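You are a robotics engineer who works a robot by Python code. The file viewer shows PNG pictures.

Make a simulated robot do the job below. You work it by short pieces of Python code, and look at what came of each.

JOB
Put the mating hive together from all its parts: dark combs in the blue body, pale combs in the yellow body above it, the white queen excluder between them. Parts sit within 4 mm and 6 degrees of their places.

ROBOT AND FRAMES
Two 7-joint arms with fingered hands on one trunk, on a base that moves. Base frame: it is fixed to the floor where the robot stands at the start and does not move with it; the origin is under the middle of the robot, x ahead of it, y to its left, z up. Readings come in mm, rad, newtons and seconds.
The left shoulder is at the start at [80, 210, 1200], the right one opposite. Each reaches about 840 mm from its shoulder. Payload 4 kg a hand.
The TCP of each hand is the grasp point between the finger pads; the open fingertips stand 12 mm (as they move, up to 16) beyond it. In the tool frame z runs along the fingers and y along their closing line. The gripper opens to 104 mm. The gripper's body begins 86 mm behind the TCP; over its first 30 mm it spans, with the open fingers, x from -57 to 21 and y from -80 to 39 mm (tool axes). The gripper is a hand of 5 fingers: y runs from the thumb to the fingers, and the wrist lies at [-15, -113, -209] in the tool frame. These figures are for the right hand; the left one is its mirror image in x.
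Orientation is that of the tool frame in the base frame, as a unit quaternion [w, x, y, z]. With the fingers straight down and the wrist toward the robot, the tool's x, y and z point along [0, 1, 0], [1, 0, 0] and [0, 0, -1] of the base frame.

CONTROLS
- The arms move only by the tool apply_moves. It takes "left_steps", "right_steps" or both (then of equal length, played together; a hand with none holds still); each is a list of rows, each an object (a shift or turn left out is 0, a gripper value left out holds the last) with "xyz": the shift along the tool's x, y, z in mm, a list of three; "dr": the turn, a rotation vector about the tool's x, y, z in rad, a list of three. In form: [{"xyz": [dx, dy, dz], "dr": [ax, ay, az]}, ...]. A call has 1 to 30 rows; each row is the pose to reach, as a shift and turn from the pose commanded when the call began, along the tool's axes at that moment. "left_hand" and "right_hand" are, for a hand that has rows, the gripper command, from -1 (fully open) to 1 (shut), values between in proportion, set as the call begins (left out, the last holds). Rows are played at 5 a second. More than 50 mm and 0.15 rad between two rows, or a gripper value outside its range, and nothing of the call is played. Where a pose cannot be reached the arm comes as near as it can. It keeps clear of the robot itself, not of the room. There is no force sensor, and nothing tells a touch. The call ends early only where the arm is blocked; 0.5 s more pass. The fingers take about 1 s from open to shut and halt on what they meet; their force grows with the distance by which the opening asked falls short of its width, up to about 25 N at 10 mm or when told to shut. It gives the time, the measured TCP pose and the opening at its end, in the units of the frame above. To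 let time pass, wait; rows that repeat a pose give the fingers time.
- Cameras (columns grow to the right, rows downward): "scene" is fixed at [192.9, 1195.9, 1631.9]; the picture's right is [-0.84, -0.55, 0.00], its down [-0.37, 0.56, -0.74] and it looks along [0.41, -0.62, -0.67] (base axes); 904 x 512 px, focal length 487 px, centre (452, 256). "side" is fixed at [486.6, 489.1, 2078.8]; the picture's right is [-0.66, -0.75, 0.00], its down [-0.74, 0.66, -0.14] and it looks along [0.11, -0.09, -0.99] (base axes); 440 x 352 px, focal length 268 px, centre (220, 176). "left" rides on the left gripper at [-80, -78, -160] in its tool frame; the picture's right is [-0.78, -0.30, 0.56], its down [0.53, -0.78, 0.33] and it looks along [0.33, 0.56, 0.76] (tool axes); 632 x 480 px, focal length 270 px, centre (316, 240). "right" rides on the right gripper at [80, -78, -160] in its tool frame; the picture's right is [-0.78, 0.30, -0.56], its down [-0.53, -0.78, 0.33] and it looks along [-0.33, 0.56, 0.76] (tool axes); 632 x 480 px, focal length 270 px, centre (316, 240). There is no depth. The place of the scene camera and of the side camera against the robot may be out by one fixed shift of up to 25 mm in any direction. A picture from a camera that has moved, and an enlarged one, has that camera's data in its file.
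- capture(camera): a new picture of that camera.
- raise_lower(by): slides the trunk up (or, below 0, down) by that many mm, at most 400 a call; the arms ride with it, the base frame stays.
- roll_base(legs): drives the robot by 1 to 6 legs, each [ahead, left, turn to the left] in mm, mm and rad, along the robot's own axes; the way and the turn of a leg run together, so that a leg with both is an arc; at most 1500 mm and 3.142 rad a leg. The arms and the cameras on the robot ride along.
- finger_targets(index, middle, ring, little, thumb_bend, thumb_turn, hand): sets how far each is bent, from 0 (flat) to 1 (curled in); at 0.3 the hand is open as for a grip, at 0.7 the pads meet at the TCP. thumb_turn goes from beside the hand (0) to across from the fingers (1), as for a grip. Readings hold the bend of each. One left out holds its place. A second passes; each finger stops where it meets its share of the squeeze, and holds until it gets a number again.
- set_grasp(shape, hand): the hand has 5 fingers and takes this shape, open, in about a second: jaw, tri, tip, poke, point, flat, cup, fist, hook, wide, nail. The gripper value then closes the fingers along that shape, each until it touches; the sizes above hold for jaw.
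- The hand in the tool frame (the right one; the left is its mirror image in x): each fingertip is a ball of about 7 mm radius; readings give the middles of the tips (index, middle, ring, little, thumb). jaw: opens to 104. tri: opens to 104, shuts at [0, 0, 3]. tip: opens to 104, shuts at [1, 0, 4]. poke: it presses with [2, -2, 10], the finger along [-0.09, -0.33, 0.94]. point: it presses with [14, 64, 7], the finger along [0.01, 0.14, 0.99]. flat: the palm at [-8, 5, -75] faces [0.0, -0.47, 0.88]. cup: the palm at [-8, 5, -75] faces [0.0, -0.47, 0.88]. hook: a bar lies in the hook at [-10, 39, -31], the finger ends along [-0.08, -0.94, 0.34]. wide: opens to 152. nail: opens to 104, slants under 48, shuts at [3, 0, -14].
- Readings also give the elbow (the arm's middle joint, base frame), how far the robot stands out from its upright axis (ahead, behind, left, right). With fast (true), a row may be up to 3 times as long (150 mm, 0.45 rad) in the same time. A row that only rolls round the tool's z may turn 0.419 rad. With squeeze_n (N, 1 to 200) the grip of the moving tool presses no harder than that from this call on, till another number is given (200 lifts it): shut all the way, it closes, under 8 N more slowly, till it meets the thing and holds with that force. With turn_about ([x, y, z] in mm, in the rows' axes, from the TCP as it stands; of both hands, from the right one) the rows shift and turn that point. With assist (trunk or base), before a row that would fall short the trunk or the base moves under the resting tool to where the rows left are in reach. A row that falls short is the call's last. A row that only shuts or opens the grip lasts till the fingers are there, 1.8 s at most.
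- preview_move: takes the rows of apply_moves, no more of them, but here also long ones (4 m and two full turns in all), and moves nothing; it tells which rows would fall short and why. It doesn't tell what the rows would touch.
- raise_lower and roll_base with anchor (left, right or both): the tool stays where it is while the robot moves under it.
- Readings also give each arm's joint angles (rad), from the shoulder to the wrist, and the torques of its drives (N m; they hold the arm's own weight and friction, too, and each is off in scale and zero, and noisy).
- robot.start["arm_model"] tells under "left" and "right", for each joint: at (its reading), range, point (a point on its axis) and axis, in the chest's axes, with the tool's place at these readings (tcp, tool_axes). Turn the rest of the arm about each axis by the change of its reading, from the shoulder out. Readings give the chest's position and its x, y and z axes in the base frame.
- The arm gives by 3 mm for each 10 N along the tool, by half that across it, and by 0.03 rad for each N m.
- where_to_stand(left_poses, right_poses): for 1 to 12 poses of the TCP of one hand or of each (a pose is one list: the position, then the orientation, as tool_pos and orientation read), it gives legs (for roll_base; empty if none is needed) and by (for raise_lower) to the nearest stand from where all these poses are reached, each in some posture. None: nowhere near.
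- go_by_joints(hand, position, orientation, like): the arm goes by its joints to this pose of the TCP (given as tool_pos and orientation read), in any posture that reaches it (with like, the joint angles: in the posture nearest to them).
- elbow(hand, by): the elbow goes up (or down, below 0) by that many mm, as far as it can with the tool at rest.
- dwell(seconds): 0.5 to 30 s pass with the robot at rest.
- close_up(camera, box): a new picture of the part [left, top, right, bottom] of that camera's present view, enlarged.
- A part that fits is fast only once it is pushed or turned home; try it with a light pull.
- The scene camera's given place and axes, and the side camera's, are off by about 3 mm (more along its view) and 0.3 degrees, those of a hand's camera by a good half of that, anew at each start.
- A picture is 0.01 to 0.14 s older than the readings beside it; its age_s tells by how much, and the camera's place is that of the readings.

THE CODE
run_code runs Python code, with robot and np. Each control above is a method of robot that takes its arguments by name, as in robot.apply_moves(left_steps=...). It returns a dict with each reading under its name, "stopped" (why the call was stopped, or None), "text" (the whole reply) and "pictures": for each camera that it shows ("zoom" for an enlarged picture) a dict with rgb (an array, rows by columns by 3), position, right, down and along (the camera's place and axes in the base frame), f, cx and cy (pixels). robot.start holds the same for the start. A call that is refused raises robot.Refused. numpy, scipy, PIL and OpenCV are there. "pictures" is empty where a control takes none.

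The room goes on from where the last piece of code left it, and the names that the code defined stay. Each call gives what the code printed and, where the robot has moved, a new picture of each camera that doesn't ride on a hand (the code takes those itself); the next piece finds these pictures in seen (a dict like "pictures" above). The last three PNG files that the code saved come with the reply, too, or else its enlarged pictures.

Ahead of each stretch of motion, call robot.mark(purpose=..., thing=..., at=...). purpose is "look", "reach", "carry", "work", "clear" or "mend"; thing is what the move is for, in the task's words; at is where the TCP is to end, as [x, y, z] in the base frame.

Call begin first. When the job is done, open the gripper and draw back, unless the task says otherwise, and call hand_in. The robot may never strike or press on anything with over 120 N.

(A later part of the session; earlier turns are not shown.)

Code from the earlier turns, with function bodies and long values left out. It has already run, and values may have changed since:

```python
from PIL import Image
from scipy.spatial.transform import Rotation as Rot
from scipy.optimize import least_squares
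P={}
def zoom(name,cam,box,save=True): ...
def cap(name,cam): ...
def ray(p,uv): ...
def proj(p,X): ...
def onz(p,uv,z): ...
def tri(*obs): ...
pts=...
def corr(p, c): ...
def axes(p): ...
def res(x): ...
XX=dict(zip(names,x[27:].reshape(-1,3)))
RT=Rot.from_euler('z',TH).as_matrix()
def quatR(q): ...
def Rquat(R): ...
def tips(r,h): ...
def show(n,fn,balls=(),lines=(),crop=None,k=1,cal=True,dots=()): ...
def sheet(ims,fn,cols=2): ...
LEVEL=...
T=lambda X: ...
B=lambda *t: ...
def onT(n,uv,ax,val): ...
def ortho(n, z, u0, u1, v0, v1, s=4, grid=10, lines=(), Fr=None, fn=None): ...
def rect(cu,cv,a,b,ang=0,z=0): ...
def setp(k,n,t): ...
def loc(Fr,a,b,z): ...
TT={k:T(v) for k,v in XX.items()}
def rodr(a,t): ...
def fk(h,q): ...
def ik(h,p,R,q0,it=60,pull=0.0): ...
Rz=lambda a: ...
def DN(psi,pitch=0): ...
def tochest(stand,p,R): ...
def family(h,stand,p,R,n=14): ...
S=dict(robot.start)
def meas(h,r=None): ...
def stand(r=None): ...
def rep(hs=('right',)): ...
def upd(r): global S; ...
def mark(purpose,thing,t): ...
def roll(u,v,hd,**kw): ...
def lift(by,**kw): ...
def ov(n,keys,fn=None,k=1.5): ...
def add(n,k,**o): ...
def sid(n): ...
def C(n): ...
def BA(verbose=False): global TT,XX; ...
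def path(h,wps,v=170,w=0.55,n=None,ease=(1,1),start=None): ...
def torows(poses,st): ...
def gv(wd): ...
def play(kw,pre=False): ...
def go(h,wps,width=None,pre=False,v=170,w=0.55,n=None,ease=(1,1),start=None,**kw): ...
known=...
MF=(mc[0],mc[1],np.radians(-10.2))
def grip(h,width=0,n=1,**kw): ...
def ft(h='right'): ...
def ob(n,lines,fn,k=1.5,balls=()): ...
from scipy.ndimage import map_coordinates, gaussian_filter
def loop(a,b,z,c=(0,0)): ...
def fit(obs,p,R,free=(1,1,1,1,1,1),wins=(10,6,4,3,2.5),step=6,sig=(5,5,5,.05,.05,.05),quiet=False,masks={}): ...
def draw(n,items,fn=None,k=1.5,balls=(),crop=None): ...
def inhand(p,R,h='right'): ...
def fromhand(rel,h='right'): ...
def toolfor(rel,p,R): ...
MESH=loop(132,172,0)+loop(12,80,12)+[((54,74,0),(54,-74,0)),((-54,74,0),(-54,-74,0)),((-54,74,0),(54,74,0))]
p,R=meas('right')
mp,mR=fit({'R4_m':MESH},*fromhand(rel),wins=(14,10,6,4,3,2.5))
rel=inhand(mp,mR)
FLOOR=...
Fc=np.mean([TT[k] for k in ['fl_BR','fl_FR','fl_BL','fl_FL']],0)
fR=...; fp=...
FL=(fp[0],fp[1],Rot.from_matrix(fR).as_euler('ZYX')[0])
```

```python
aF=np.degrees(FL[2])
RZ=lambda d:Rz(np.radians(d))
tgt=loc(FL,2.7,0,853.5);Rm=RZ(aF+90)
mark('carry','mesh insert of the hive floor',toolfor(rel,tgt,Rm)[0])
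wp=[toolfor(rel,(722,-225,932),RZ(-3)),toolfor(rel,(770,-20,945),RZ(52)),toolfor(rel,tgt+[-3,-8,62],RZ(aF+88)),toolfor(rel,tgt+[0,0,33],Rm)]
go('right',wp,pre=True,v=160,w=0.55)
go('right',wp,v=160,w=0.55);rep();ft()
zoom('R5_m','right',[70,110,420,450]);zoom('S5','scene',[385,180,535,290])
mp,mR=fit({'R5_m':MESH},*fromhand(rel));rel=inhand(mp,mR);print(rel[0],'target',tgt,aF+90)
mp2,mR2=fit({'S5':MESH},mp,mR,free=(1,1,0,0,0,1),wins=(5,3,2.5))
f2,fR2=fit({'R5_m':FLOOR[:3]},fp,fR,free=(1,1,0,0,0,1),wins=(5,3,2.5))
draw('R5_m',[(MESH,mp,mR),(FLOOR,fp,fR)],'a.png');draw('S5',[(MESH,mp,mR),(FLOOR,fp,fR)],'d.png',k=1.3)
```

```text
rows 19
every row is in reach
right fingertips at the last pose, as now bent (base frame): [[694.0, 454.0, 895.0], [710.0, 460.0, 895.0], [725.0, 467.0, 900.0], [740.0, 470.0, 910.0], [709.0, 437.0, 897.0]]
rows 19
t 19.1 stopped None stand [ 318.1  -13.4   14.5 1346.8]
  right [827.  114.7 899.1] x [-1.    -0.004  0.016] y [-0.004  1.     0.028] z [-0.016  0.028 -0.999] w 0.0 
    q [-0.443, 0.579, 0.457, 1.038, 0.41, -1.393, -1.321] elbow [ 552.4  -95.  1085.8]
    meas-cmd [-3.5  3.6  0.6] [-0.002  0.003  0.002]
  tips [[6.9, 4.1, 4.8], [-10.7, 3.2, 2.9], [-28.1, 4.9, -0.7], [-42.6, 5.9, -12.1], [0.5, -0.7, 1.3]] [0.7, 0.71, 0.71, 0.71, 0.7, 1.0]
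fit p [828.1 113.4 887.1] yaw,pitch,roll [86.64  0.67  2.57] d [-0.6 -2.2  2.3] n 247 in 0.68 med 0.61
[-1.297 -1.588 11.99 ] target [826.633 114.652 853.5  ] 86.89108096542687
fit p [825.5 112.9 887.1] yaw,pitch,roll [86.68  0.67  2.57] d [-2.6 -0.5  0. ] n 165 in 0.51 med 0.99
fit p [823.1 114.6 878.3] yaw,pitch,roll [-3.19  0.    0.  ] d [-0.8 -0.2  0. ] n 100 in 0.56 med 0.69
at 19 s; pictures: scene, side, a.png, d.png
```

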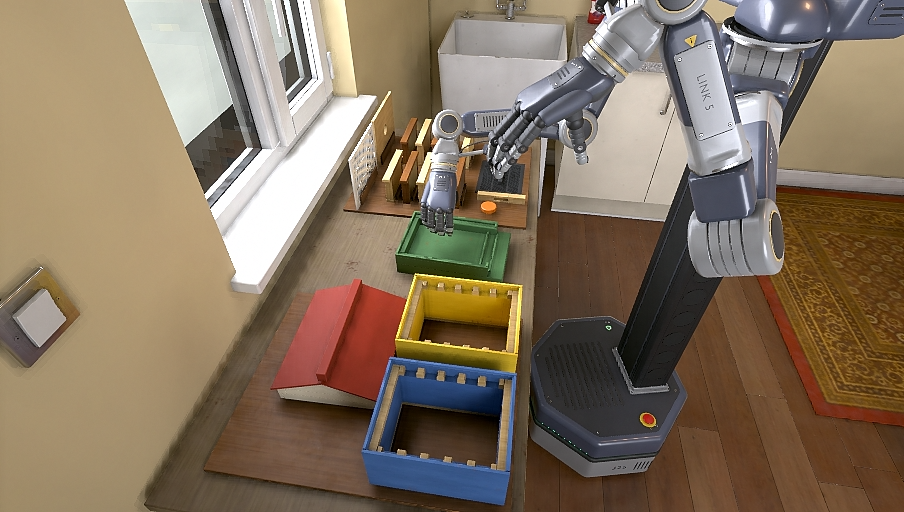

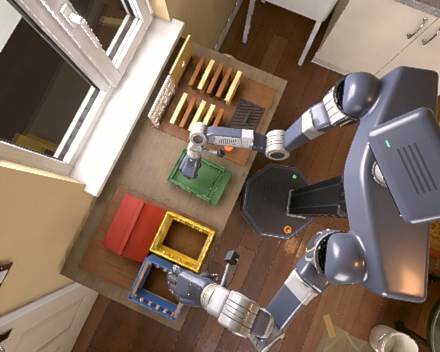

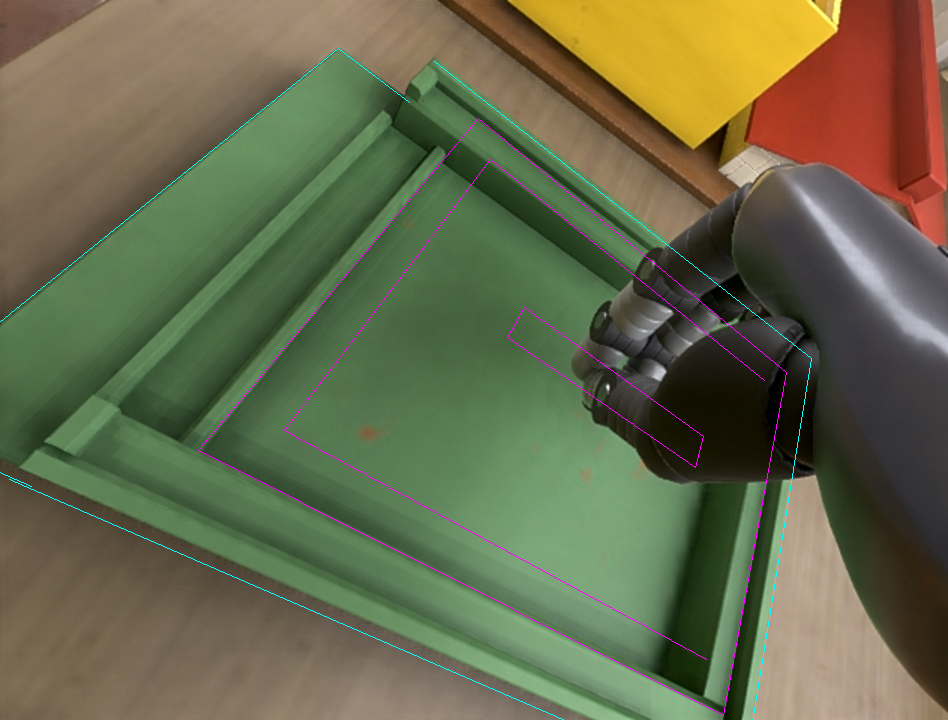

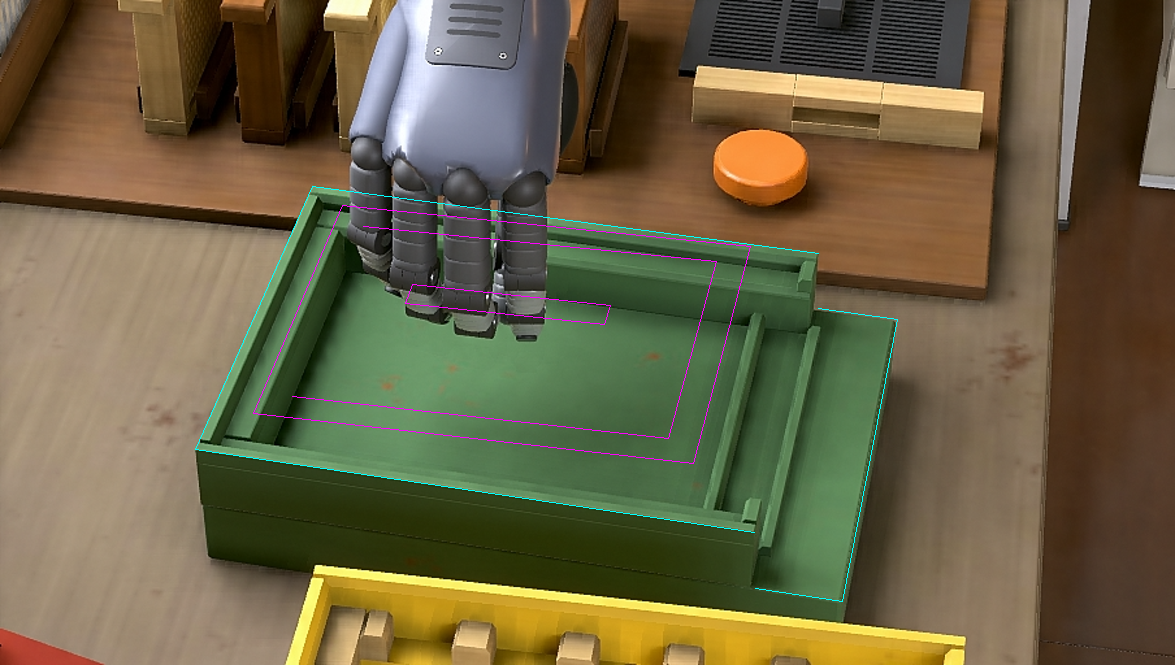

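```python
zoom('S6','scene',[455,150,545,225]);zoom('D6','side',[205,85,280,158]);cap('R5','right')
zoom('R5_f','right',[0,100,420,480])
sheet([ortho(n,831.5,620,820,-370,-40,2.6) for n in ['S6','D6']],'a.png',1)
show('R5_f','d.png',dots=[XX[k] for k in ['fl_BR','fl_FR','fl_FL','spot','ye_BR','ridge_R']],k=2)
Image.fromarray(P['S6']['rgb']).save('e.png')
```

```text
at 19 s; pictures: a.png, d.png, e.png
```

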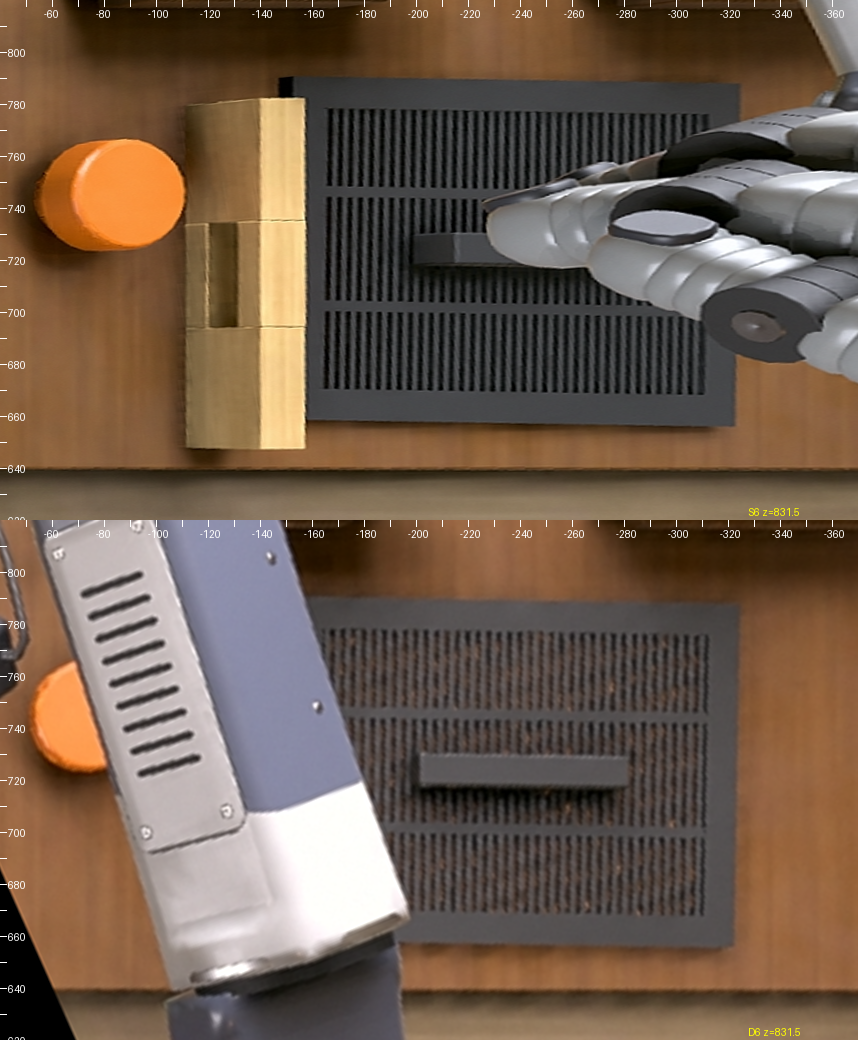

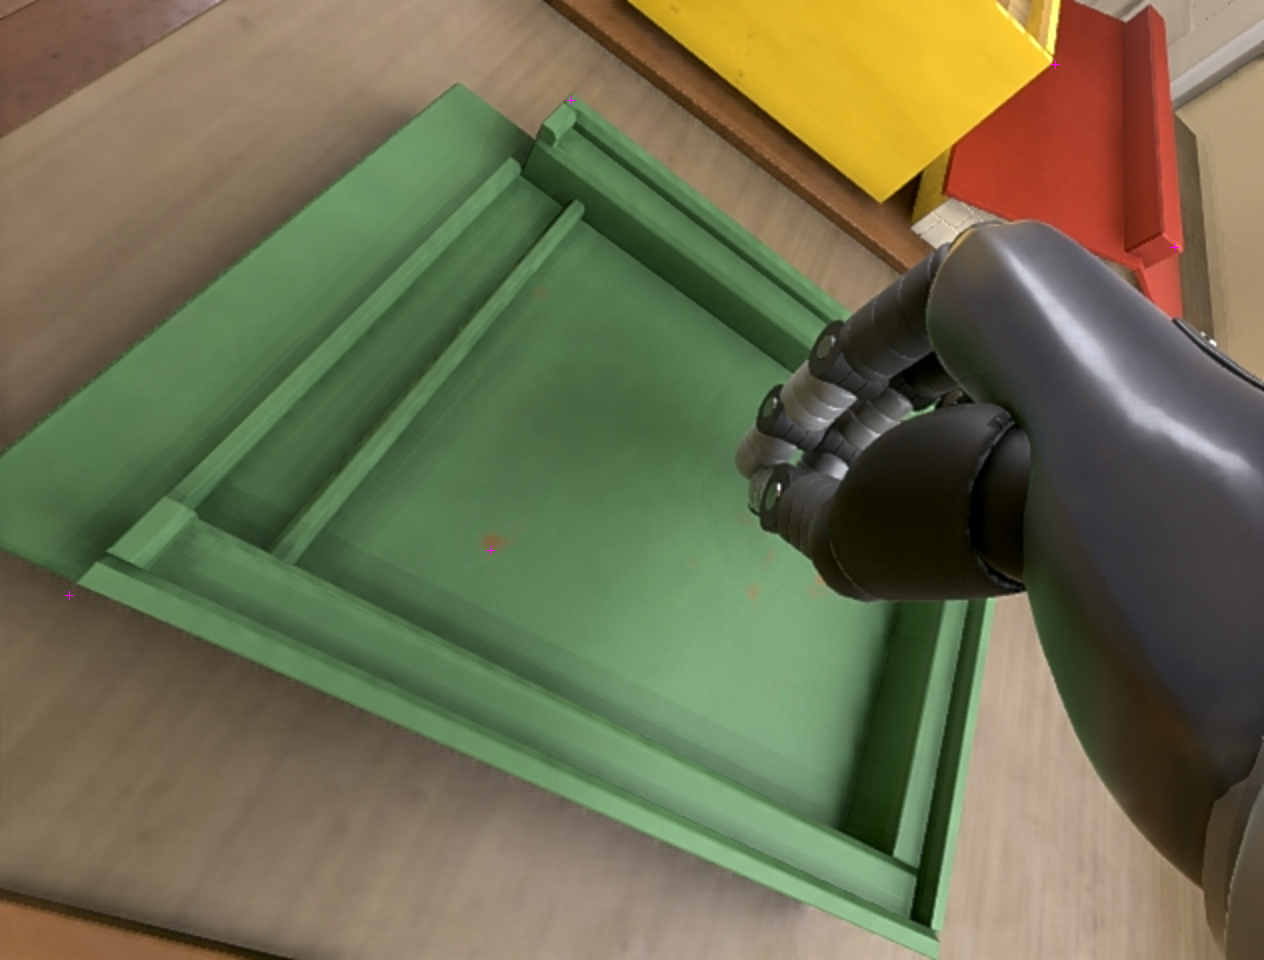

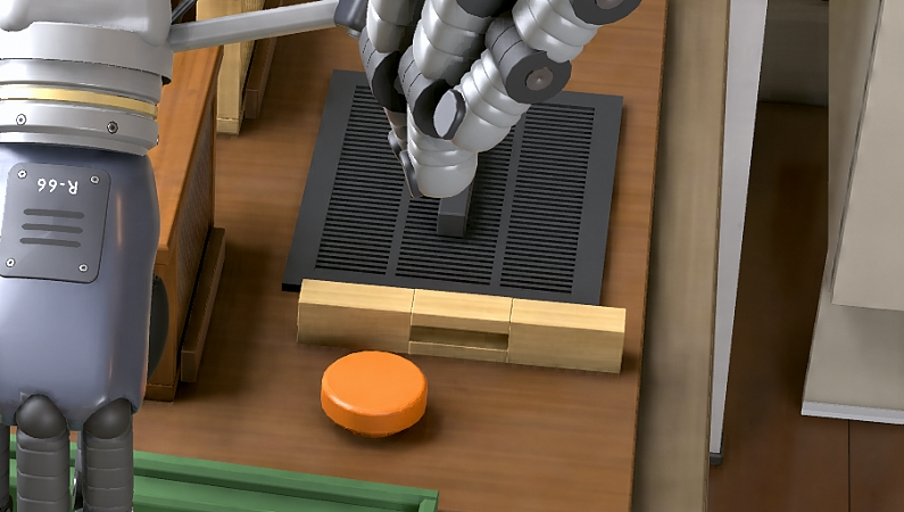

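```python
add('R5_f',2,fl_FR=(77,583),fl_FL=(570,96),spot=(492,542),ye_BR=(1053,62),ridge_R=(1176,244))
def spotobs(key,a,b,z,**o):
    for n,uv in o.items(): pts.setdefault(key,{})[n]=uv
pts['spot2']={'S_floor':(325,233),'D_floor':(180,134),'R1_f':(828/2,362/2),'R5_f':(753/2,593/2)}
pts['spot3']={'S_floor':(555,343),'R1_f':(469/2,500/2),'R5_f':(542/2,293/2)}
pts['landL']={'R1_f':(140/2,553/2),'R5_f':(458/2,83/2),'D_floor':(306,327)}
LEVEL.append(['spot','spot2','spot3','landL'])
BA(True)
for k in ['fl_FR','fl_FL','spot','spot2','spot3','landL','ye_BR','ridge_R']: print(k,np.round(proj(C('R5_f'),XX[k])-pts[k]['R5_f'],1))
for n,Xk,uv,sg in known: print(n,np.round(proj(C(n),Xk)-uv,1),end='; ')
```

```text
S [ -5.516 -10.82    6.129] [-0.078  0.069 -0.168]
D [-3.574 -9.175  0.238] [0.091 0.004 0.006]
L [-1.111 -1.127 -3.775] [ 0.086 -0.001 -0.029]
R [1.684 0.283 5.122] [-0.074 -0.032 -0.058]
big [('trayFL', 'D_tray', [-2.3, 1.2]), ('mesh_br', 'R_a', [0.9, -2.2]), ('mesh_fr', 'R_a', [-1.1, 2.6]), ('exc_TR', 'L_a', [-0.8, -2.3])]
shots [[-0.0, 0.0, 0.0, -0.0, -0.0, 0.4], [-0.1, -0.1, -0.1, 0.5, 0.0, -0.6], [0.2, -0.1, 0.3, -0.9, 0.2, -0.2], [-0.0, -0.1, 0.0, 0.6, -0.0, -0.1], [0.1, 0.4, -0.2, -0.5, -0.1, -0.0], [-0.1, -0.1, -0.0, 0.4, -0.3, -0.1]]
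{'trayFL': [638.9, -17.9, 828.3], 'mesh_bl': [802.1, -205.4, 831.8], 'mesh_br': [771.2, -374.2, 832.0], 'mesh_fr': [643.1, -351.0, 832.7], 'mesh_fl': [672.9, -182.6, 832.3], 'hole': [1094.8, -333.0, 906.0], 'plug': [743.9, -71.0, 845.3], 'fl_BR': [926.2, 25.4, 879.0], 'fl_FR': [711.3, 37.0, 878.9], 'fl_BL': [935.5, 193.7, 878.6], 'fl_FL': [720.3, 205.4, 878.7], 'bl_BR': [858.7, 521.5, 947.1], 'bl_FR': [643.0, 521.1, 947.1], 'bl_FL': [643.0, 690.6, 947.1], 'bl_BL': [858.6, 690.8, 946.9], 'ye_BR': [858.9, 315.6, 946.8], 'ye_FR': [643.3, 315.5, 947.2], 'ye_FL': [643.2, 485.0, 946.9], 'ye_BL': [859.0, 485.4, 946.9], 'roof_BL': [1074.8, 567.1, 866.5], 'roof_BR': [1080.9, 322.7, 866.6], 'ridge_L': [973.3, 558.3, 922.5], 'ridge_R': [978.7, 326.6, 922.4], 'exc_TL': [1098.5, -20.9, 983.1], 'exc_TR': [1098.3, -221.6, 983.1], 'cr_TL': [1097.9, -231.1, 983.4], 'cr_TR': [1099.2, -433.5, 983.7], 'bar_back': [779.5, -123.6, 849.1], 'bar_front': [647.2, -122.8, 849.6], 'c1_L': [833.3, -50.2, 915.3], 'c1_R': [833.5, -202.7, 916.1], 'c6_L': [833.2, -248.7, 916.2], 'c6_R': [833.4, -402.9, 915.8], 'trayBL': [1137.4, -15.7, 828.5], 'trayFR': [638.8, -435.3, 828.2], 'spot': [772.9, 78.7, 850.6], 'spot2': [853.1, 99.3, 850.5], 'spot3': [746.4, 153.4, 850.6], 'landL': [685.9, 206.3, 850.5]}
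fl_FR [-0.3  0.5]
fl_FL [1.1 0.1]
spot [0.  0.7]
spot2 [-0.   0.1]
spot3 [-0.3  0.1]
landL [ 0.2 -0.4]
ye_BR [ 0.8 -0.1]
ridge_R [-0.9  0. ]
S_hands [-1.6 -2.4]; S_hands [-0.9  1. ]; S_hands [-2.1 -1. ]; R_f [ 0.7 -1.6]; R_f [1.1 1.7]; R_f [ 0.8 -3.1]; R_f [0.2 1.3]; L_f [-2.4 -5.7]; L_f [-0.3  1.8]; L_f [ 2.4 -1.2]; L_f [1.6 1. ]; D_rh [ 0.1 -1.4]; D_rh [ 2.1 -0.4]; D_lh [-3.   0.9]; R2_m [-0.8 -0.1]; R2_m [-0.3  0.2]; R2_m [0.8 0.2]; R2_m [ 1.6 -1. ];
at 19 s; pictures: none, as the robot has not moved
```

```python
fp,fR=fit({n:FLOOR[:3] for n in ['S_floor','D_floor','R1_f','L_b','R5_f']},fp+[-.5,.5,.5],fR,free=(1,1,1,0,0,1),wins=(3,2.5,2))
FL=(fp[0],fp[1],Rot.from_matrix(fR).as_euler('ZYX')[0]);aF=np.degrees(FL[2])
mp,mR=fit({'S6':MESH,'D6':MESH},[722.6,-237.5,832.3],RZ(-1),free=(1,1,0,0,0,1),wins=(6,4,3,2.5))
am=Rot.from_matrix(mR).as_euler('ZYX',degrees=True)[0]
g=mp+mR@[0.3,1.5,0];g[2]=842.6
mark('mend','mesh insert of the hive floor',g)
Rg=DN(am,-4)
wp=[((815,85,935),DN(80)),((745,-140,935),DN(20,-3)),(g+[0,3,45],Rg),(g+[0,0,14],Rg)]
go('right',wp,width=30,v=190,w=0.65);rep();ft()
zoom('R7_m','right',[90,130,420,440])
mp,mR=fit({'R7_m':MESH},mp,mR,free=(1,1,1,0,0,1),wins=(8,5,3,2.5))
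draw('R7_m',[(MESH,mp,mR)],'a.png',balls=list(tips(S,'right')))
```

```text
fit p [823.1 115.4 879.1] yaw,pitch,roll [-3.08  0.    0.  ] d [-0.3  0.1  0.3] n 660 in 0.96 med 0.25
fit p [ 722.8 -238.5  832.3] yaw,pitch,roll [-0.92  0.    0.  ] d [ 0.2 -1.   0. ] n 438 in 0.78 med 0.25
rows 15
t 22.6 stopped None stand [ 318.1  -13.3   14.5 1347.2]
  right [ 722.6 -238.1  856.5] x [0.014 1.    0.004] y [ 0.997 -0.015  0.072] z [ 0.072  0.003 -0.997] w 28.0 
    q [-0.262, -0.531, 0.482, 1.848, 0.185, -0.656, 0.091] elbow [ 292.7 -270.6 1098.5]
    meas-cmd [-3.4  2.2  1.4] [0.002 0.001 0.004]
  tips [[6.9, 21.6, 3.9], [-11.1, 22.1, 3.7], [-28.6, 21.5, 0.2], [-42.9, 23.6, -12.0], [0.7, -23.4, 3.3]] [0.58, 0.58, 0.59, 0.59, 0.59, 1.0]
fit p [ 723.6 -237.2  832.8] yaw,pitch,roll [-0.85  0.    0.  ] d [0.8 1.3 0.5] n 367 in 0.9 med 0.26
at 23 s; pictures: scene, side, a.png
```

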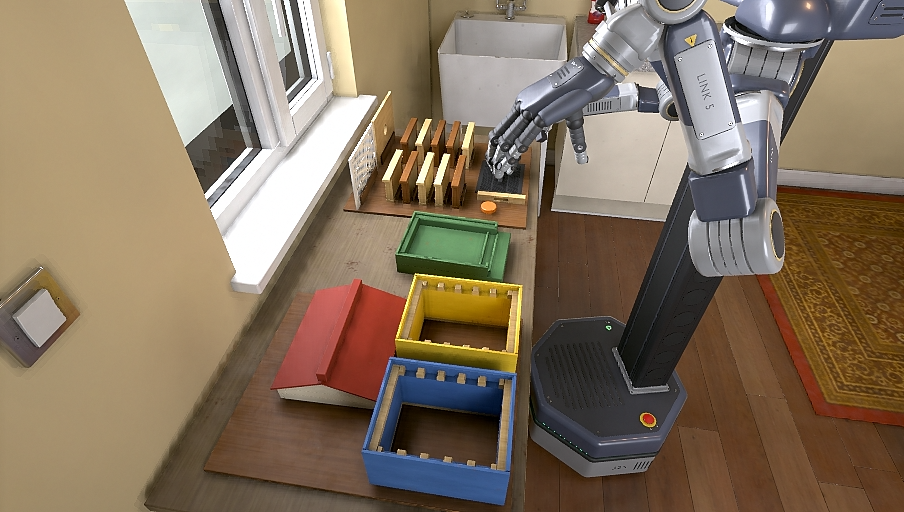

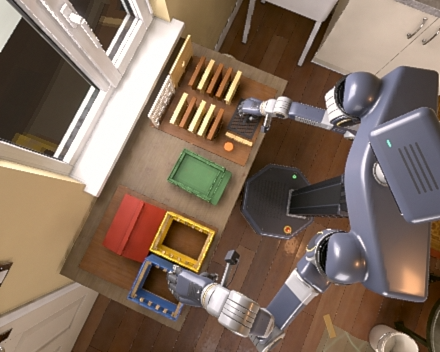

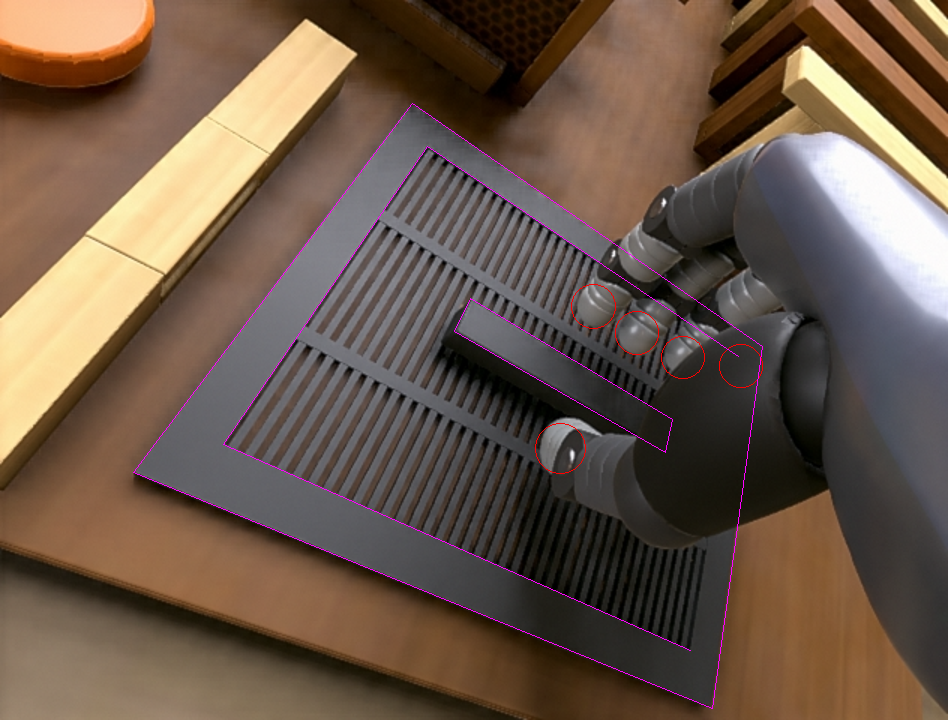

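```python
g=mp+mR@[0.0,1.5,0];g[2]=842.2
go('right',[(g,Rg)],width=19,v=45);rep();ft()
grip('right',n=5,squeeze_n=10);rep();ft()
zoom('R8_m','right',[90,130,420,440])
mp,mR=fit({'R8_m':MESH},mp,mR,wins=(10,6,4,3,2.5));rel=inhand(mp,mR)
print('tips in mesh frame',np.round((tips(S,'right')@RT-mp)@mR,1))
draw('R8_m',[(MESH,mp,mR)],'a.png',balls=list(tips(S,'right')))
```

```text
rows 4
t 23.8 stopped None stand [ 318.1  -13.4   14.5 1347.6]
  right [ 723.7 -233.8  845.3] x [ 0.013  1.    -0.007] y [ 0.997 -0.012  0.076] z [ 0.076 -0.008 -0.997] w 19.5 
    q [-0.246, -0.515, 0.452, 1.806, 0.145, -0.623, 0.108] elbow [ 297.1 -268.5 1093.4]
    meas-cmd [-3.3  4.2  4.6] [-0.005 -0.005  0.007]
  tips [[6.1, 16.7, 3.5], [-10.8, 17.6, 3.0], [-28.1, 16.1, 0.6], [-43.5, 18.8, -11.8], [0.6, -11.9, 1.8]] [0.63, 0.63, 0.63, 0.63, 0.64, 1.0]
t 25.5 stopped None stand [ 318.1  -13.3   14.5 1347.5]
  right [ 724.  -233.6  845.1] x [ 0.011  1.    -0.007] y [ 0.997 -0.011  0.074] z [ 0.074 -0.008 -0.997] w 11.4 
    q [-0.246, -0.513, 0.452, 1.806, 0.145, -0.625, 0.106] elbow [ 297.7 -266.4 1096.6]
    meas-cmd [-3.   4.4  4.4] [-0.005 -0.002  0.009]
  tips [[6.0, 10.5, 3.6], [-9.7, 10.1, 4.1], [-27.9, 10.4, -0.5], [-41.6, 7.4, -11.6], [0.6, -11.9, 1.8]] [0.68, 0.67, 0.67, 0.71, 0.65, 1.0]
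fit p [ 724.  -235.5  832.9] yaw,pitch,roll [-0.89  0.04  0.2 ] d [0.5 1.7 0.2] n 375 in 0.86 med 0.24
tips in mesh frame [[ 10.6   8.    9.3]
 [ 10.3  -7.7   8.9]
 [ 10.4 -25.9  13.7]
 [  6.6 -39.5  24.7]
 [-11.8   2.5   9.5]]
at 26 s; pictures: scene, side, a.png
```

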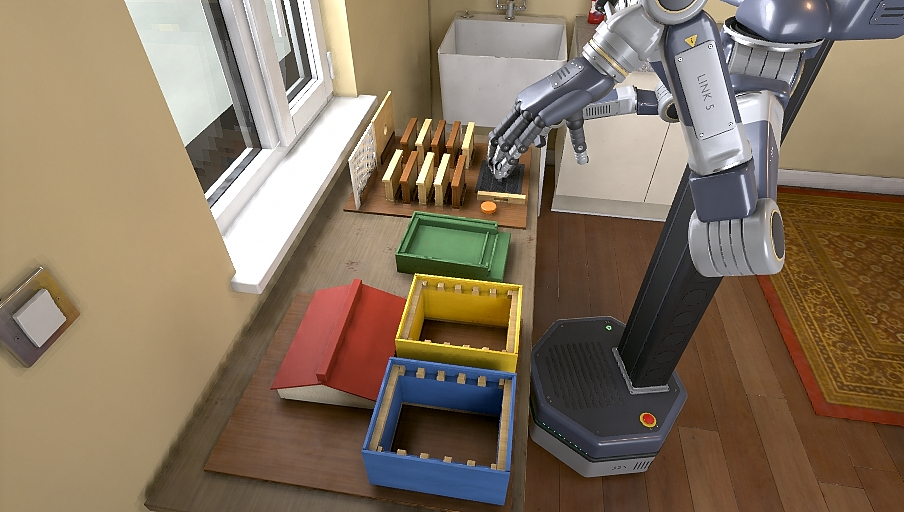

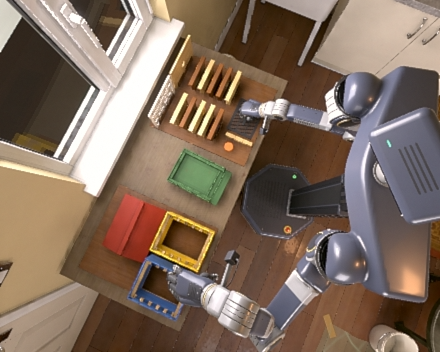

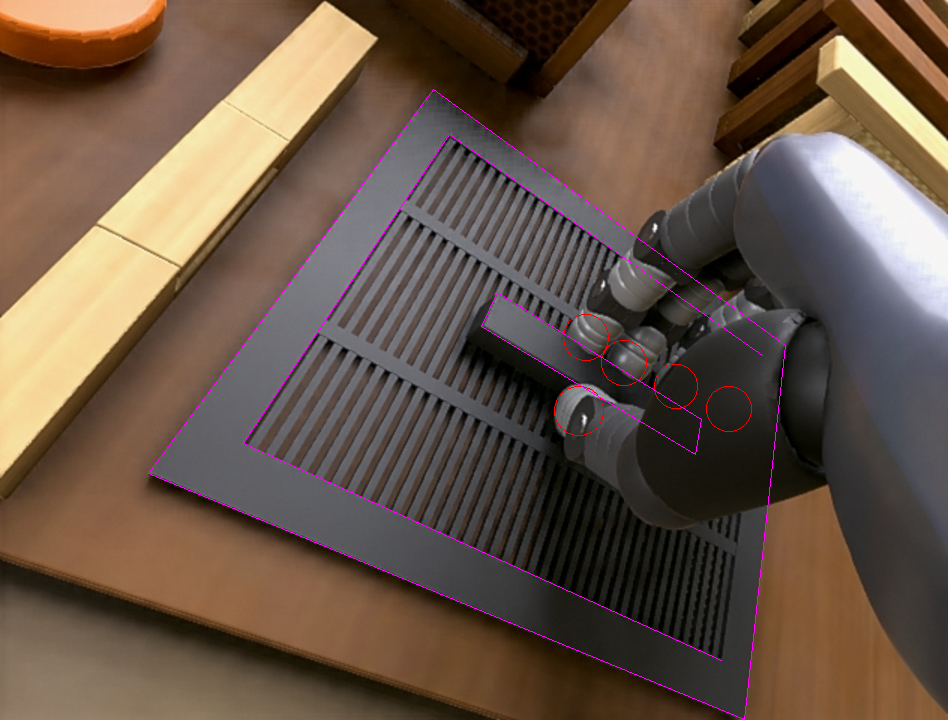

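```python
def held(name,segs,rel,h='right',box=[90,130,420,440],wins=(12,8,5,3,2.5),**kw):
    zoom(name,h,box);p,R=fit({name:segs},*fromhand(rel,h),wins=wins,**kw);r2=inhand(p,R,h)
    print('  in hand',np.round(r2[0],1),'change',np.round(r2[0]-rel[0],1),np.round(np.degrees(Rot.from_matrix(r2[1]@rel[1].T).as_rotvec()),1))
    return p,R,r2
mark('carry','mesh insert of the hive floor',(826,115,862))
p,R=meas('right')
go('right',[(p+[0,0,32],R)],v=45);rep();ft()
mp,mR,rel=held('R9_m',MESH,rel)
print('tips in mesh frame',np.round((tips(S,'right')@RT-mp)@mR,1))
draw('R9_m',[(MESH,mp,mR)],'a.png',balls=list(tips(S,'right')))
```

```text
rows 6
t 27.3 stopped None stand [ 318.1  -13.3   14.5 1346.9]
  right [ 723.  -235.4  874.3] x [ 0.017  1.    -0.007] y [ 0.997 -0.017  0.069] z [ 0.069 -0.008 -0.998] w 10.8 
    q [-0.246, -0.532, 0.476, 1.911, 0.166, -0.717, 0.098] elbow [ 293.  -267.  1098.2]
    meas-cmd [-4.2  2.7  1.6] [-0.005  0.002  0.002]
  tips [[6.0, 10.5, 3.6], [-10.5, 9.7, 5.1], [-28.1, 9.6, 0.0], [-41.6, 7.4, -11.6], [0.6, -11.9, 1.8]] [0.68, 0.68, 0.68, 0.71, 0.65, 1.0]
fit p [ 723.4 -237.4  862.1] yaw,pitch,roll [-3.16 -0.81  0.09] d [ 0.5 -0.  -0. ] n 375 in 0.85 med 0.23
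  in hand [-1.8 -0.4 12.2] change [-0.   0.5  0.1] [-1.1 -0.3  1.9]
tips in mesh frame [[ 10.1   8.3   9.1]
 [ 10.   -8.2   7.7]
 [ 10.2 -25.8  12.9]
 [  7.9 -39.3  24.5]
 [-12.2   2.1   9.7]]
at 27 s; pictures: scene, side, a.png
```

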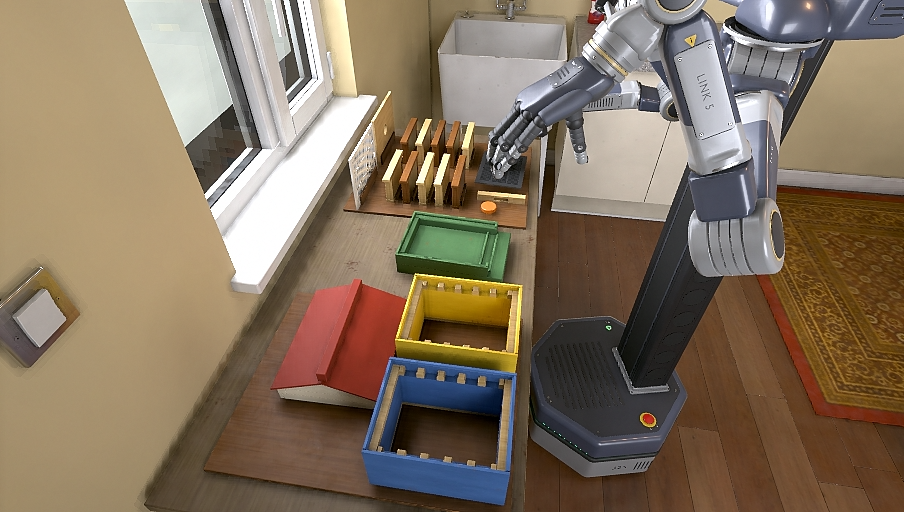

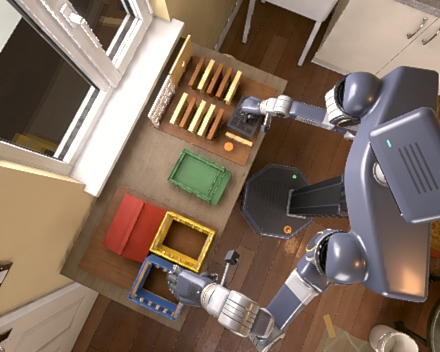

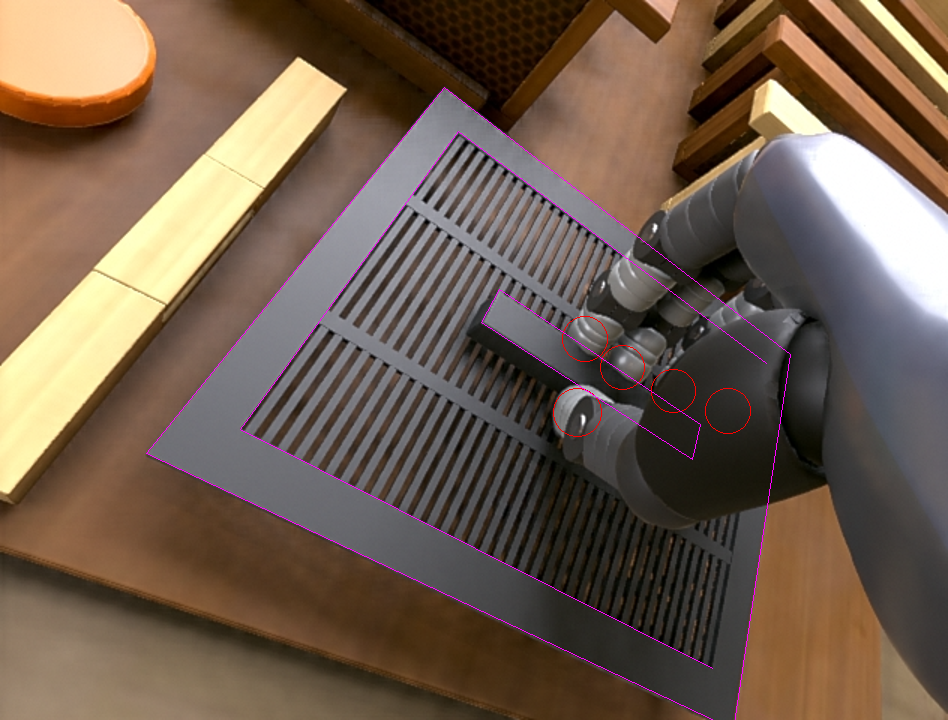

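```python
tgt=loc(FL,2.7,0,854.4);Rm=RZ(aF+90)
wp=[toolfor(rel,(718,-140,878),RZ(0)),toolfor(rel,(712,-45,897),RZ(10)),toolfor(rel,(735,60,899),RZ(42)),toolfor(rel,tgt+[-8,-1,42],RZ(aF+84)),toolfor(rel,tgt+[0,0,32],Rm)]
poses,_=path('right',wp,v=130,w=0.5)
for tp,tR in poses:
    p=tp+tR@rel[0];R=tR@rel[1];q=(np.array([[823,v,p[2]] for v in np.arange(-204,-49,5)])-p)@R
    print(np.round(p),round(float(np.max(np.abs(q[:,:2])-[66,86],1).min())),end=' | ')
go('right',wp,v=130,w=0.5);rep();ft()
mp,mR,rel=held('R10_m',MESH,rel,box=[70,110,420,450]);zoom('S10','scene',[385,180,535,290]);print('target',tgt,aF+90)
fit({'S10':MESH},mp,mR,free=(1,1,0,0,0,1),wins=(5,3,2.5))
fit({'R10_m':FLOOR[:3]},fp,fR,free=(1,1,0,0,0,1),wins=(5,3,2.5))
draw('R10_m',[(MESH,mp,mR),(FLOOR,fp,fR)],'a.png');draw('S10',[(MESH,mp,mR),(FLOOR,fp,fR)],'d.png',k=1.3)
```

```text
[ 723. -225.  864.] 29 | [ 721. -200.  868.] 32 | [ 720. -175.  872.] 35 | [ 719. -150.  876.] 38 | [ 717. -126.  881.] 38 | [ 715. -101.  887.] 35 | [713. -77. 893.] 32 | [712. -52. 897.] 28 | [713. -29. 897.] 22 | [715.  -8. 898.] 14 | [719.  12. 898.] 18 | [724.  31. 899.] 38 | [729.  47. 899.] 51 | [735.  60. 899.] 58 | [743.  71. 899.] 58 | [754.  81. 899.] 51 | [767.  91. 899.] 38 | [781. 100. 898.] 54 | [795. 106. 898.] 75 | [807. 112. 897.] 90 | [818. 114. 896.] 99 | [823. 115. 890.] 102 | [826. 115. 886.] 103 | rows 23
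t 32.4 stopped None stand [ 318.1  -13.3   14.5 1346.2]
  right [823.7 115.2 898.6] x [-1.     0.019 -0.012] y [0.018 0.998 0.059] z [ 0.013  0.058 -0.998] w 8.0 
    q [-0.169, 0.506, -0.031, 1.094, 0.658, -1.285, -1.192] elbow [ 563.2 -142.3 1074.1]
    meas-cmd [-5.1  3.3 -0.4] [-0.002 -0.002 -0.001]
  tips [[7.5, 11.3, 3.7], [-10.8, 11.2, 3.9], [-28.1, 9.6, 0.0], [-41.6, 7.4, -11.6], [0.6, -11.9, 1.8]] [0.66, 0.67, 0.69, 0.71, 0.66, 1.0]
fit p [826.8 114.9 885.1] yaw,pitch,roll [86.72  0.38  0.72] d [ 1.1 -0.6 -1.4] n 344 in 0.89 med 0.26
  in hand [-2.9 -1.  13.5] change [-1.1 -0.7  1.3] [0.6 1.  0.1]
target [825.814 115.214 854.4  ] 86.91924815097036
fit p [825.4 113.3 885.1] yaw,pitch,roll [86.83  0.38  0.72] d [-1.4 -1.6  0. ] n 315 in 0.85 med 0.28
fit p [823.1 115.6 879.1] yaw,pitch,roll [-3.05  0.    0.  ] d [-0.1  0.2  0. ] n 135 in 0.85 med 0.2
at 32 s; pictures: scene, side, a.png, d.png
```

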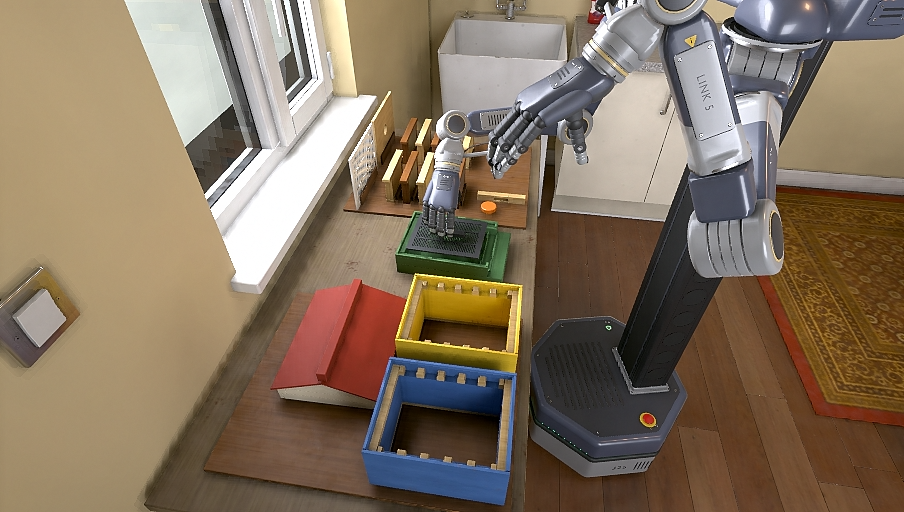

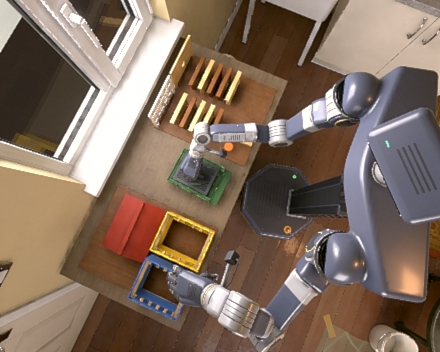

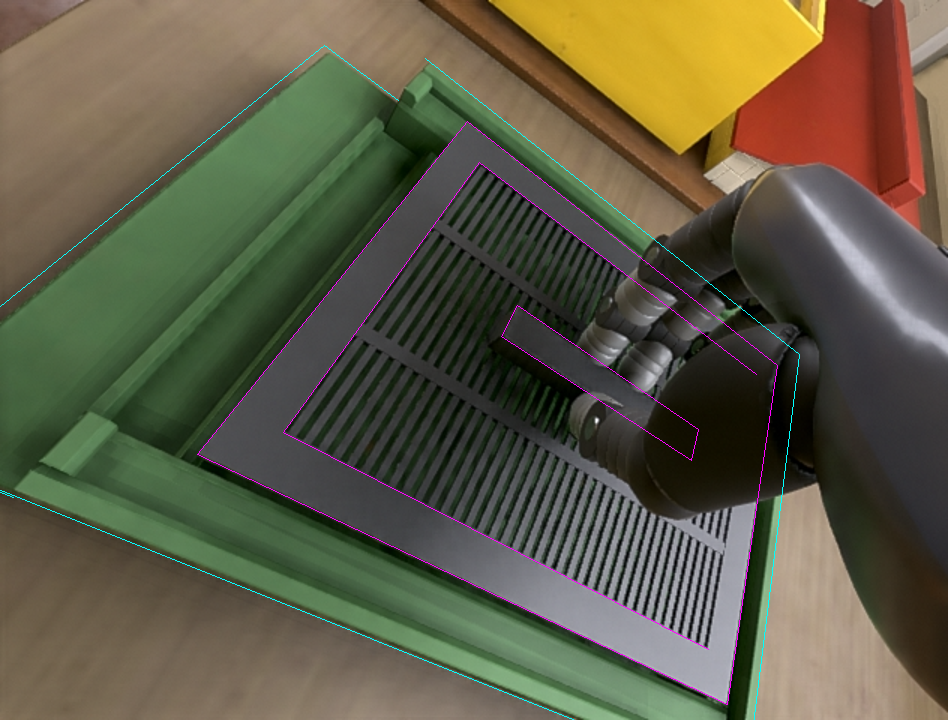

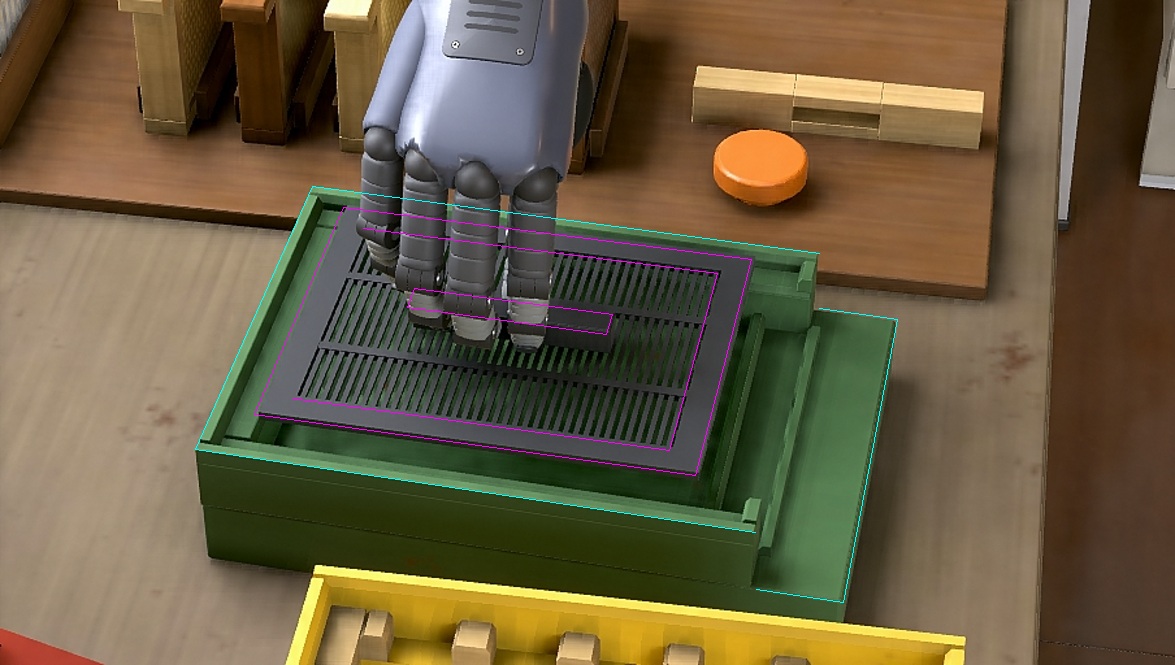

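```python
def floorseg(W=84.6,L=107.8,La=-141.7,zl=-28.5): return [((L,W,0),(-L,W,0)),((L,-W,0),(-L,-W,0)),((L,W,0),(L,-W,0)),((La,W,zl),(La,-W,zl)),((La,-W,zl),(-110,-W,zl)),((La,W,zl),(-110,W,zl))]
FLOOR=floorseg()
for n in ['S_floor','R1_f','R5_f','D_floor']:
    print(n,end=' ');fit({n:FLOOR},fp,fR,free=(1,1,0,0,0,1),wins=(4,3,2))
f10,fR10=fit({'R10_m':FLOOR},fp+[1.4,-1,0],fR,free=(1,1,0,0,0,1),wins=(8,5,3,2))
def relto(p,R,fp,fR): return np.round(fR.T@(p-fp),1),np.round(Rot.from_matrix(fR.T@R).as_euler('ZYX',degrees=True),2)
print('mesh in floor frame, hand cam',relto(mp,mR,f10,fR10))
draw('R10_m',[(MESH,mp,mR),(FLOOR,f10,fR10)],'a.png')
```

```text
S_floor fit p [823.3 115.5 879.1] yaw,pitch,roll [-3.09  0.    0.  ] d [0.2 0.2 0. ] n 280 in 0.9 med 0.25
R1_f fit p [823.2 115.2 879.1] yaw,pitch,roll [-3.01  0.    0.  ] d [ 0.1 -0.2  0. ] n 215 in 0.9 med 0.25
R5_f fit p [823.6 116.1 879.1] yaw,pitch,roll [-2.97  0.    0.  ] d [0.5 0.7 0. ] n 226 in 0.88 med 0.24
D_floor fit p [823.3 115.4 879.1] yaw,pitch,roll [-3.11  0.    0.  ] d [0.2 0.  0. ] n 163 in 0.97 med 0.47
fit p [825.5 115.9 879.1] yaw,pitch,roll [-3.02  0.    0.  ] d [0.9 1.6 0. ] n 174 in 0.86 med 0.21
mesh in floor frame, hand cam (array([ 1.4, -1. ,  6. ]), array([89.74,  0.38,  0.72]))
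at 32 s; pictures: a.png
```

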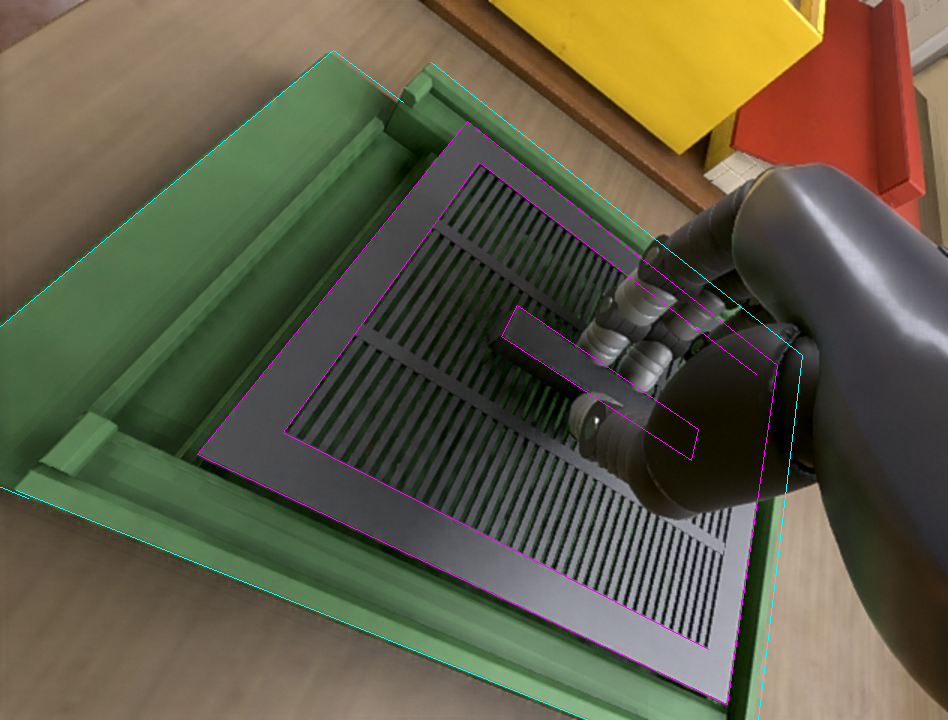

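```python
tp,tR=meas('right')
a=toolfor(rel,mp+[0.9,1.4,-9],RZ(aF+90));b=toolfor(rel,mp+[0.9,1.4,-31.2],RZ(aF+90))
go('right',[a,b],v=35);rep();ft()
mp,mR,rel=held('R11_m',MESH,rel,box=[70,110,420,450]);zoom('S11','scene',[385,180,535,290])
f10,fR10=fit({'R11_m':FLOOR},fp+[1.4,0,0],fR,free=(1,1,0,0,0,1),wins=(8,5,3,2))
print('mesh in floor frame, hand cam',relto(mp,mR,f10,fR10))
draw('R11_m',[(MESH,mp,mR),(FLOOR,f10,fR10)],'a.png');Image.fromarray(P['S11']['rgb']).save('d.png')
```

```text
rows 6
t 33.8 stopped None stand [ 318.1  -13.3   14.5 1346.3]
  right [824.1 116.3 869.3] x [-1.     0.019 -0.021] y [0.018 0.998 0.061] z [ 0.022  0.061 -0.998] w 8.0 
    q [-0.175, 0.497, -0.03, 1.002, 0.675, -1.197, -1.258] elbow [ 563.1 -144.2 1074.8]
    meas-cmd [-5.4  3.1  1.5] [-0.005  0.002 -0.004]
  tips [[7.5, 11.3, 3.7], [-10.8, 11.2, 3.9], [-28.1, 9.6, 0.0], [-41.6, 7.4, -11.6], [0.6, -11.9, 1.8]] [0.66, 0.67, 0.69, 0.71, 0.66, 1.0]
fit p [826.2 116.9 853.4] yaw,pitch,roll [86.83 -0.16 -0.2 ] d [-1.1  0.9 -2.4] n 342 in 0.82 med 0.5
  in hand [-1.7 -0.4 16. ] change [1.2 0.7 2.4] [-0.4 -0.4 -0.1]
fit p [824.5 115.8 879.1] yaw,pitch,roll [-3.01  0.    0.  ] d [-0.   0.5  0. ] n 187 in 0.83 med 0.06
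mesh in floor frame, hand cam (array([  1.6,   1.1, -25.7]), array([89.84, -0.16, -0.2 ]))
at 34 s; pictures: scene, side, a.png, d.png
```

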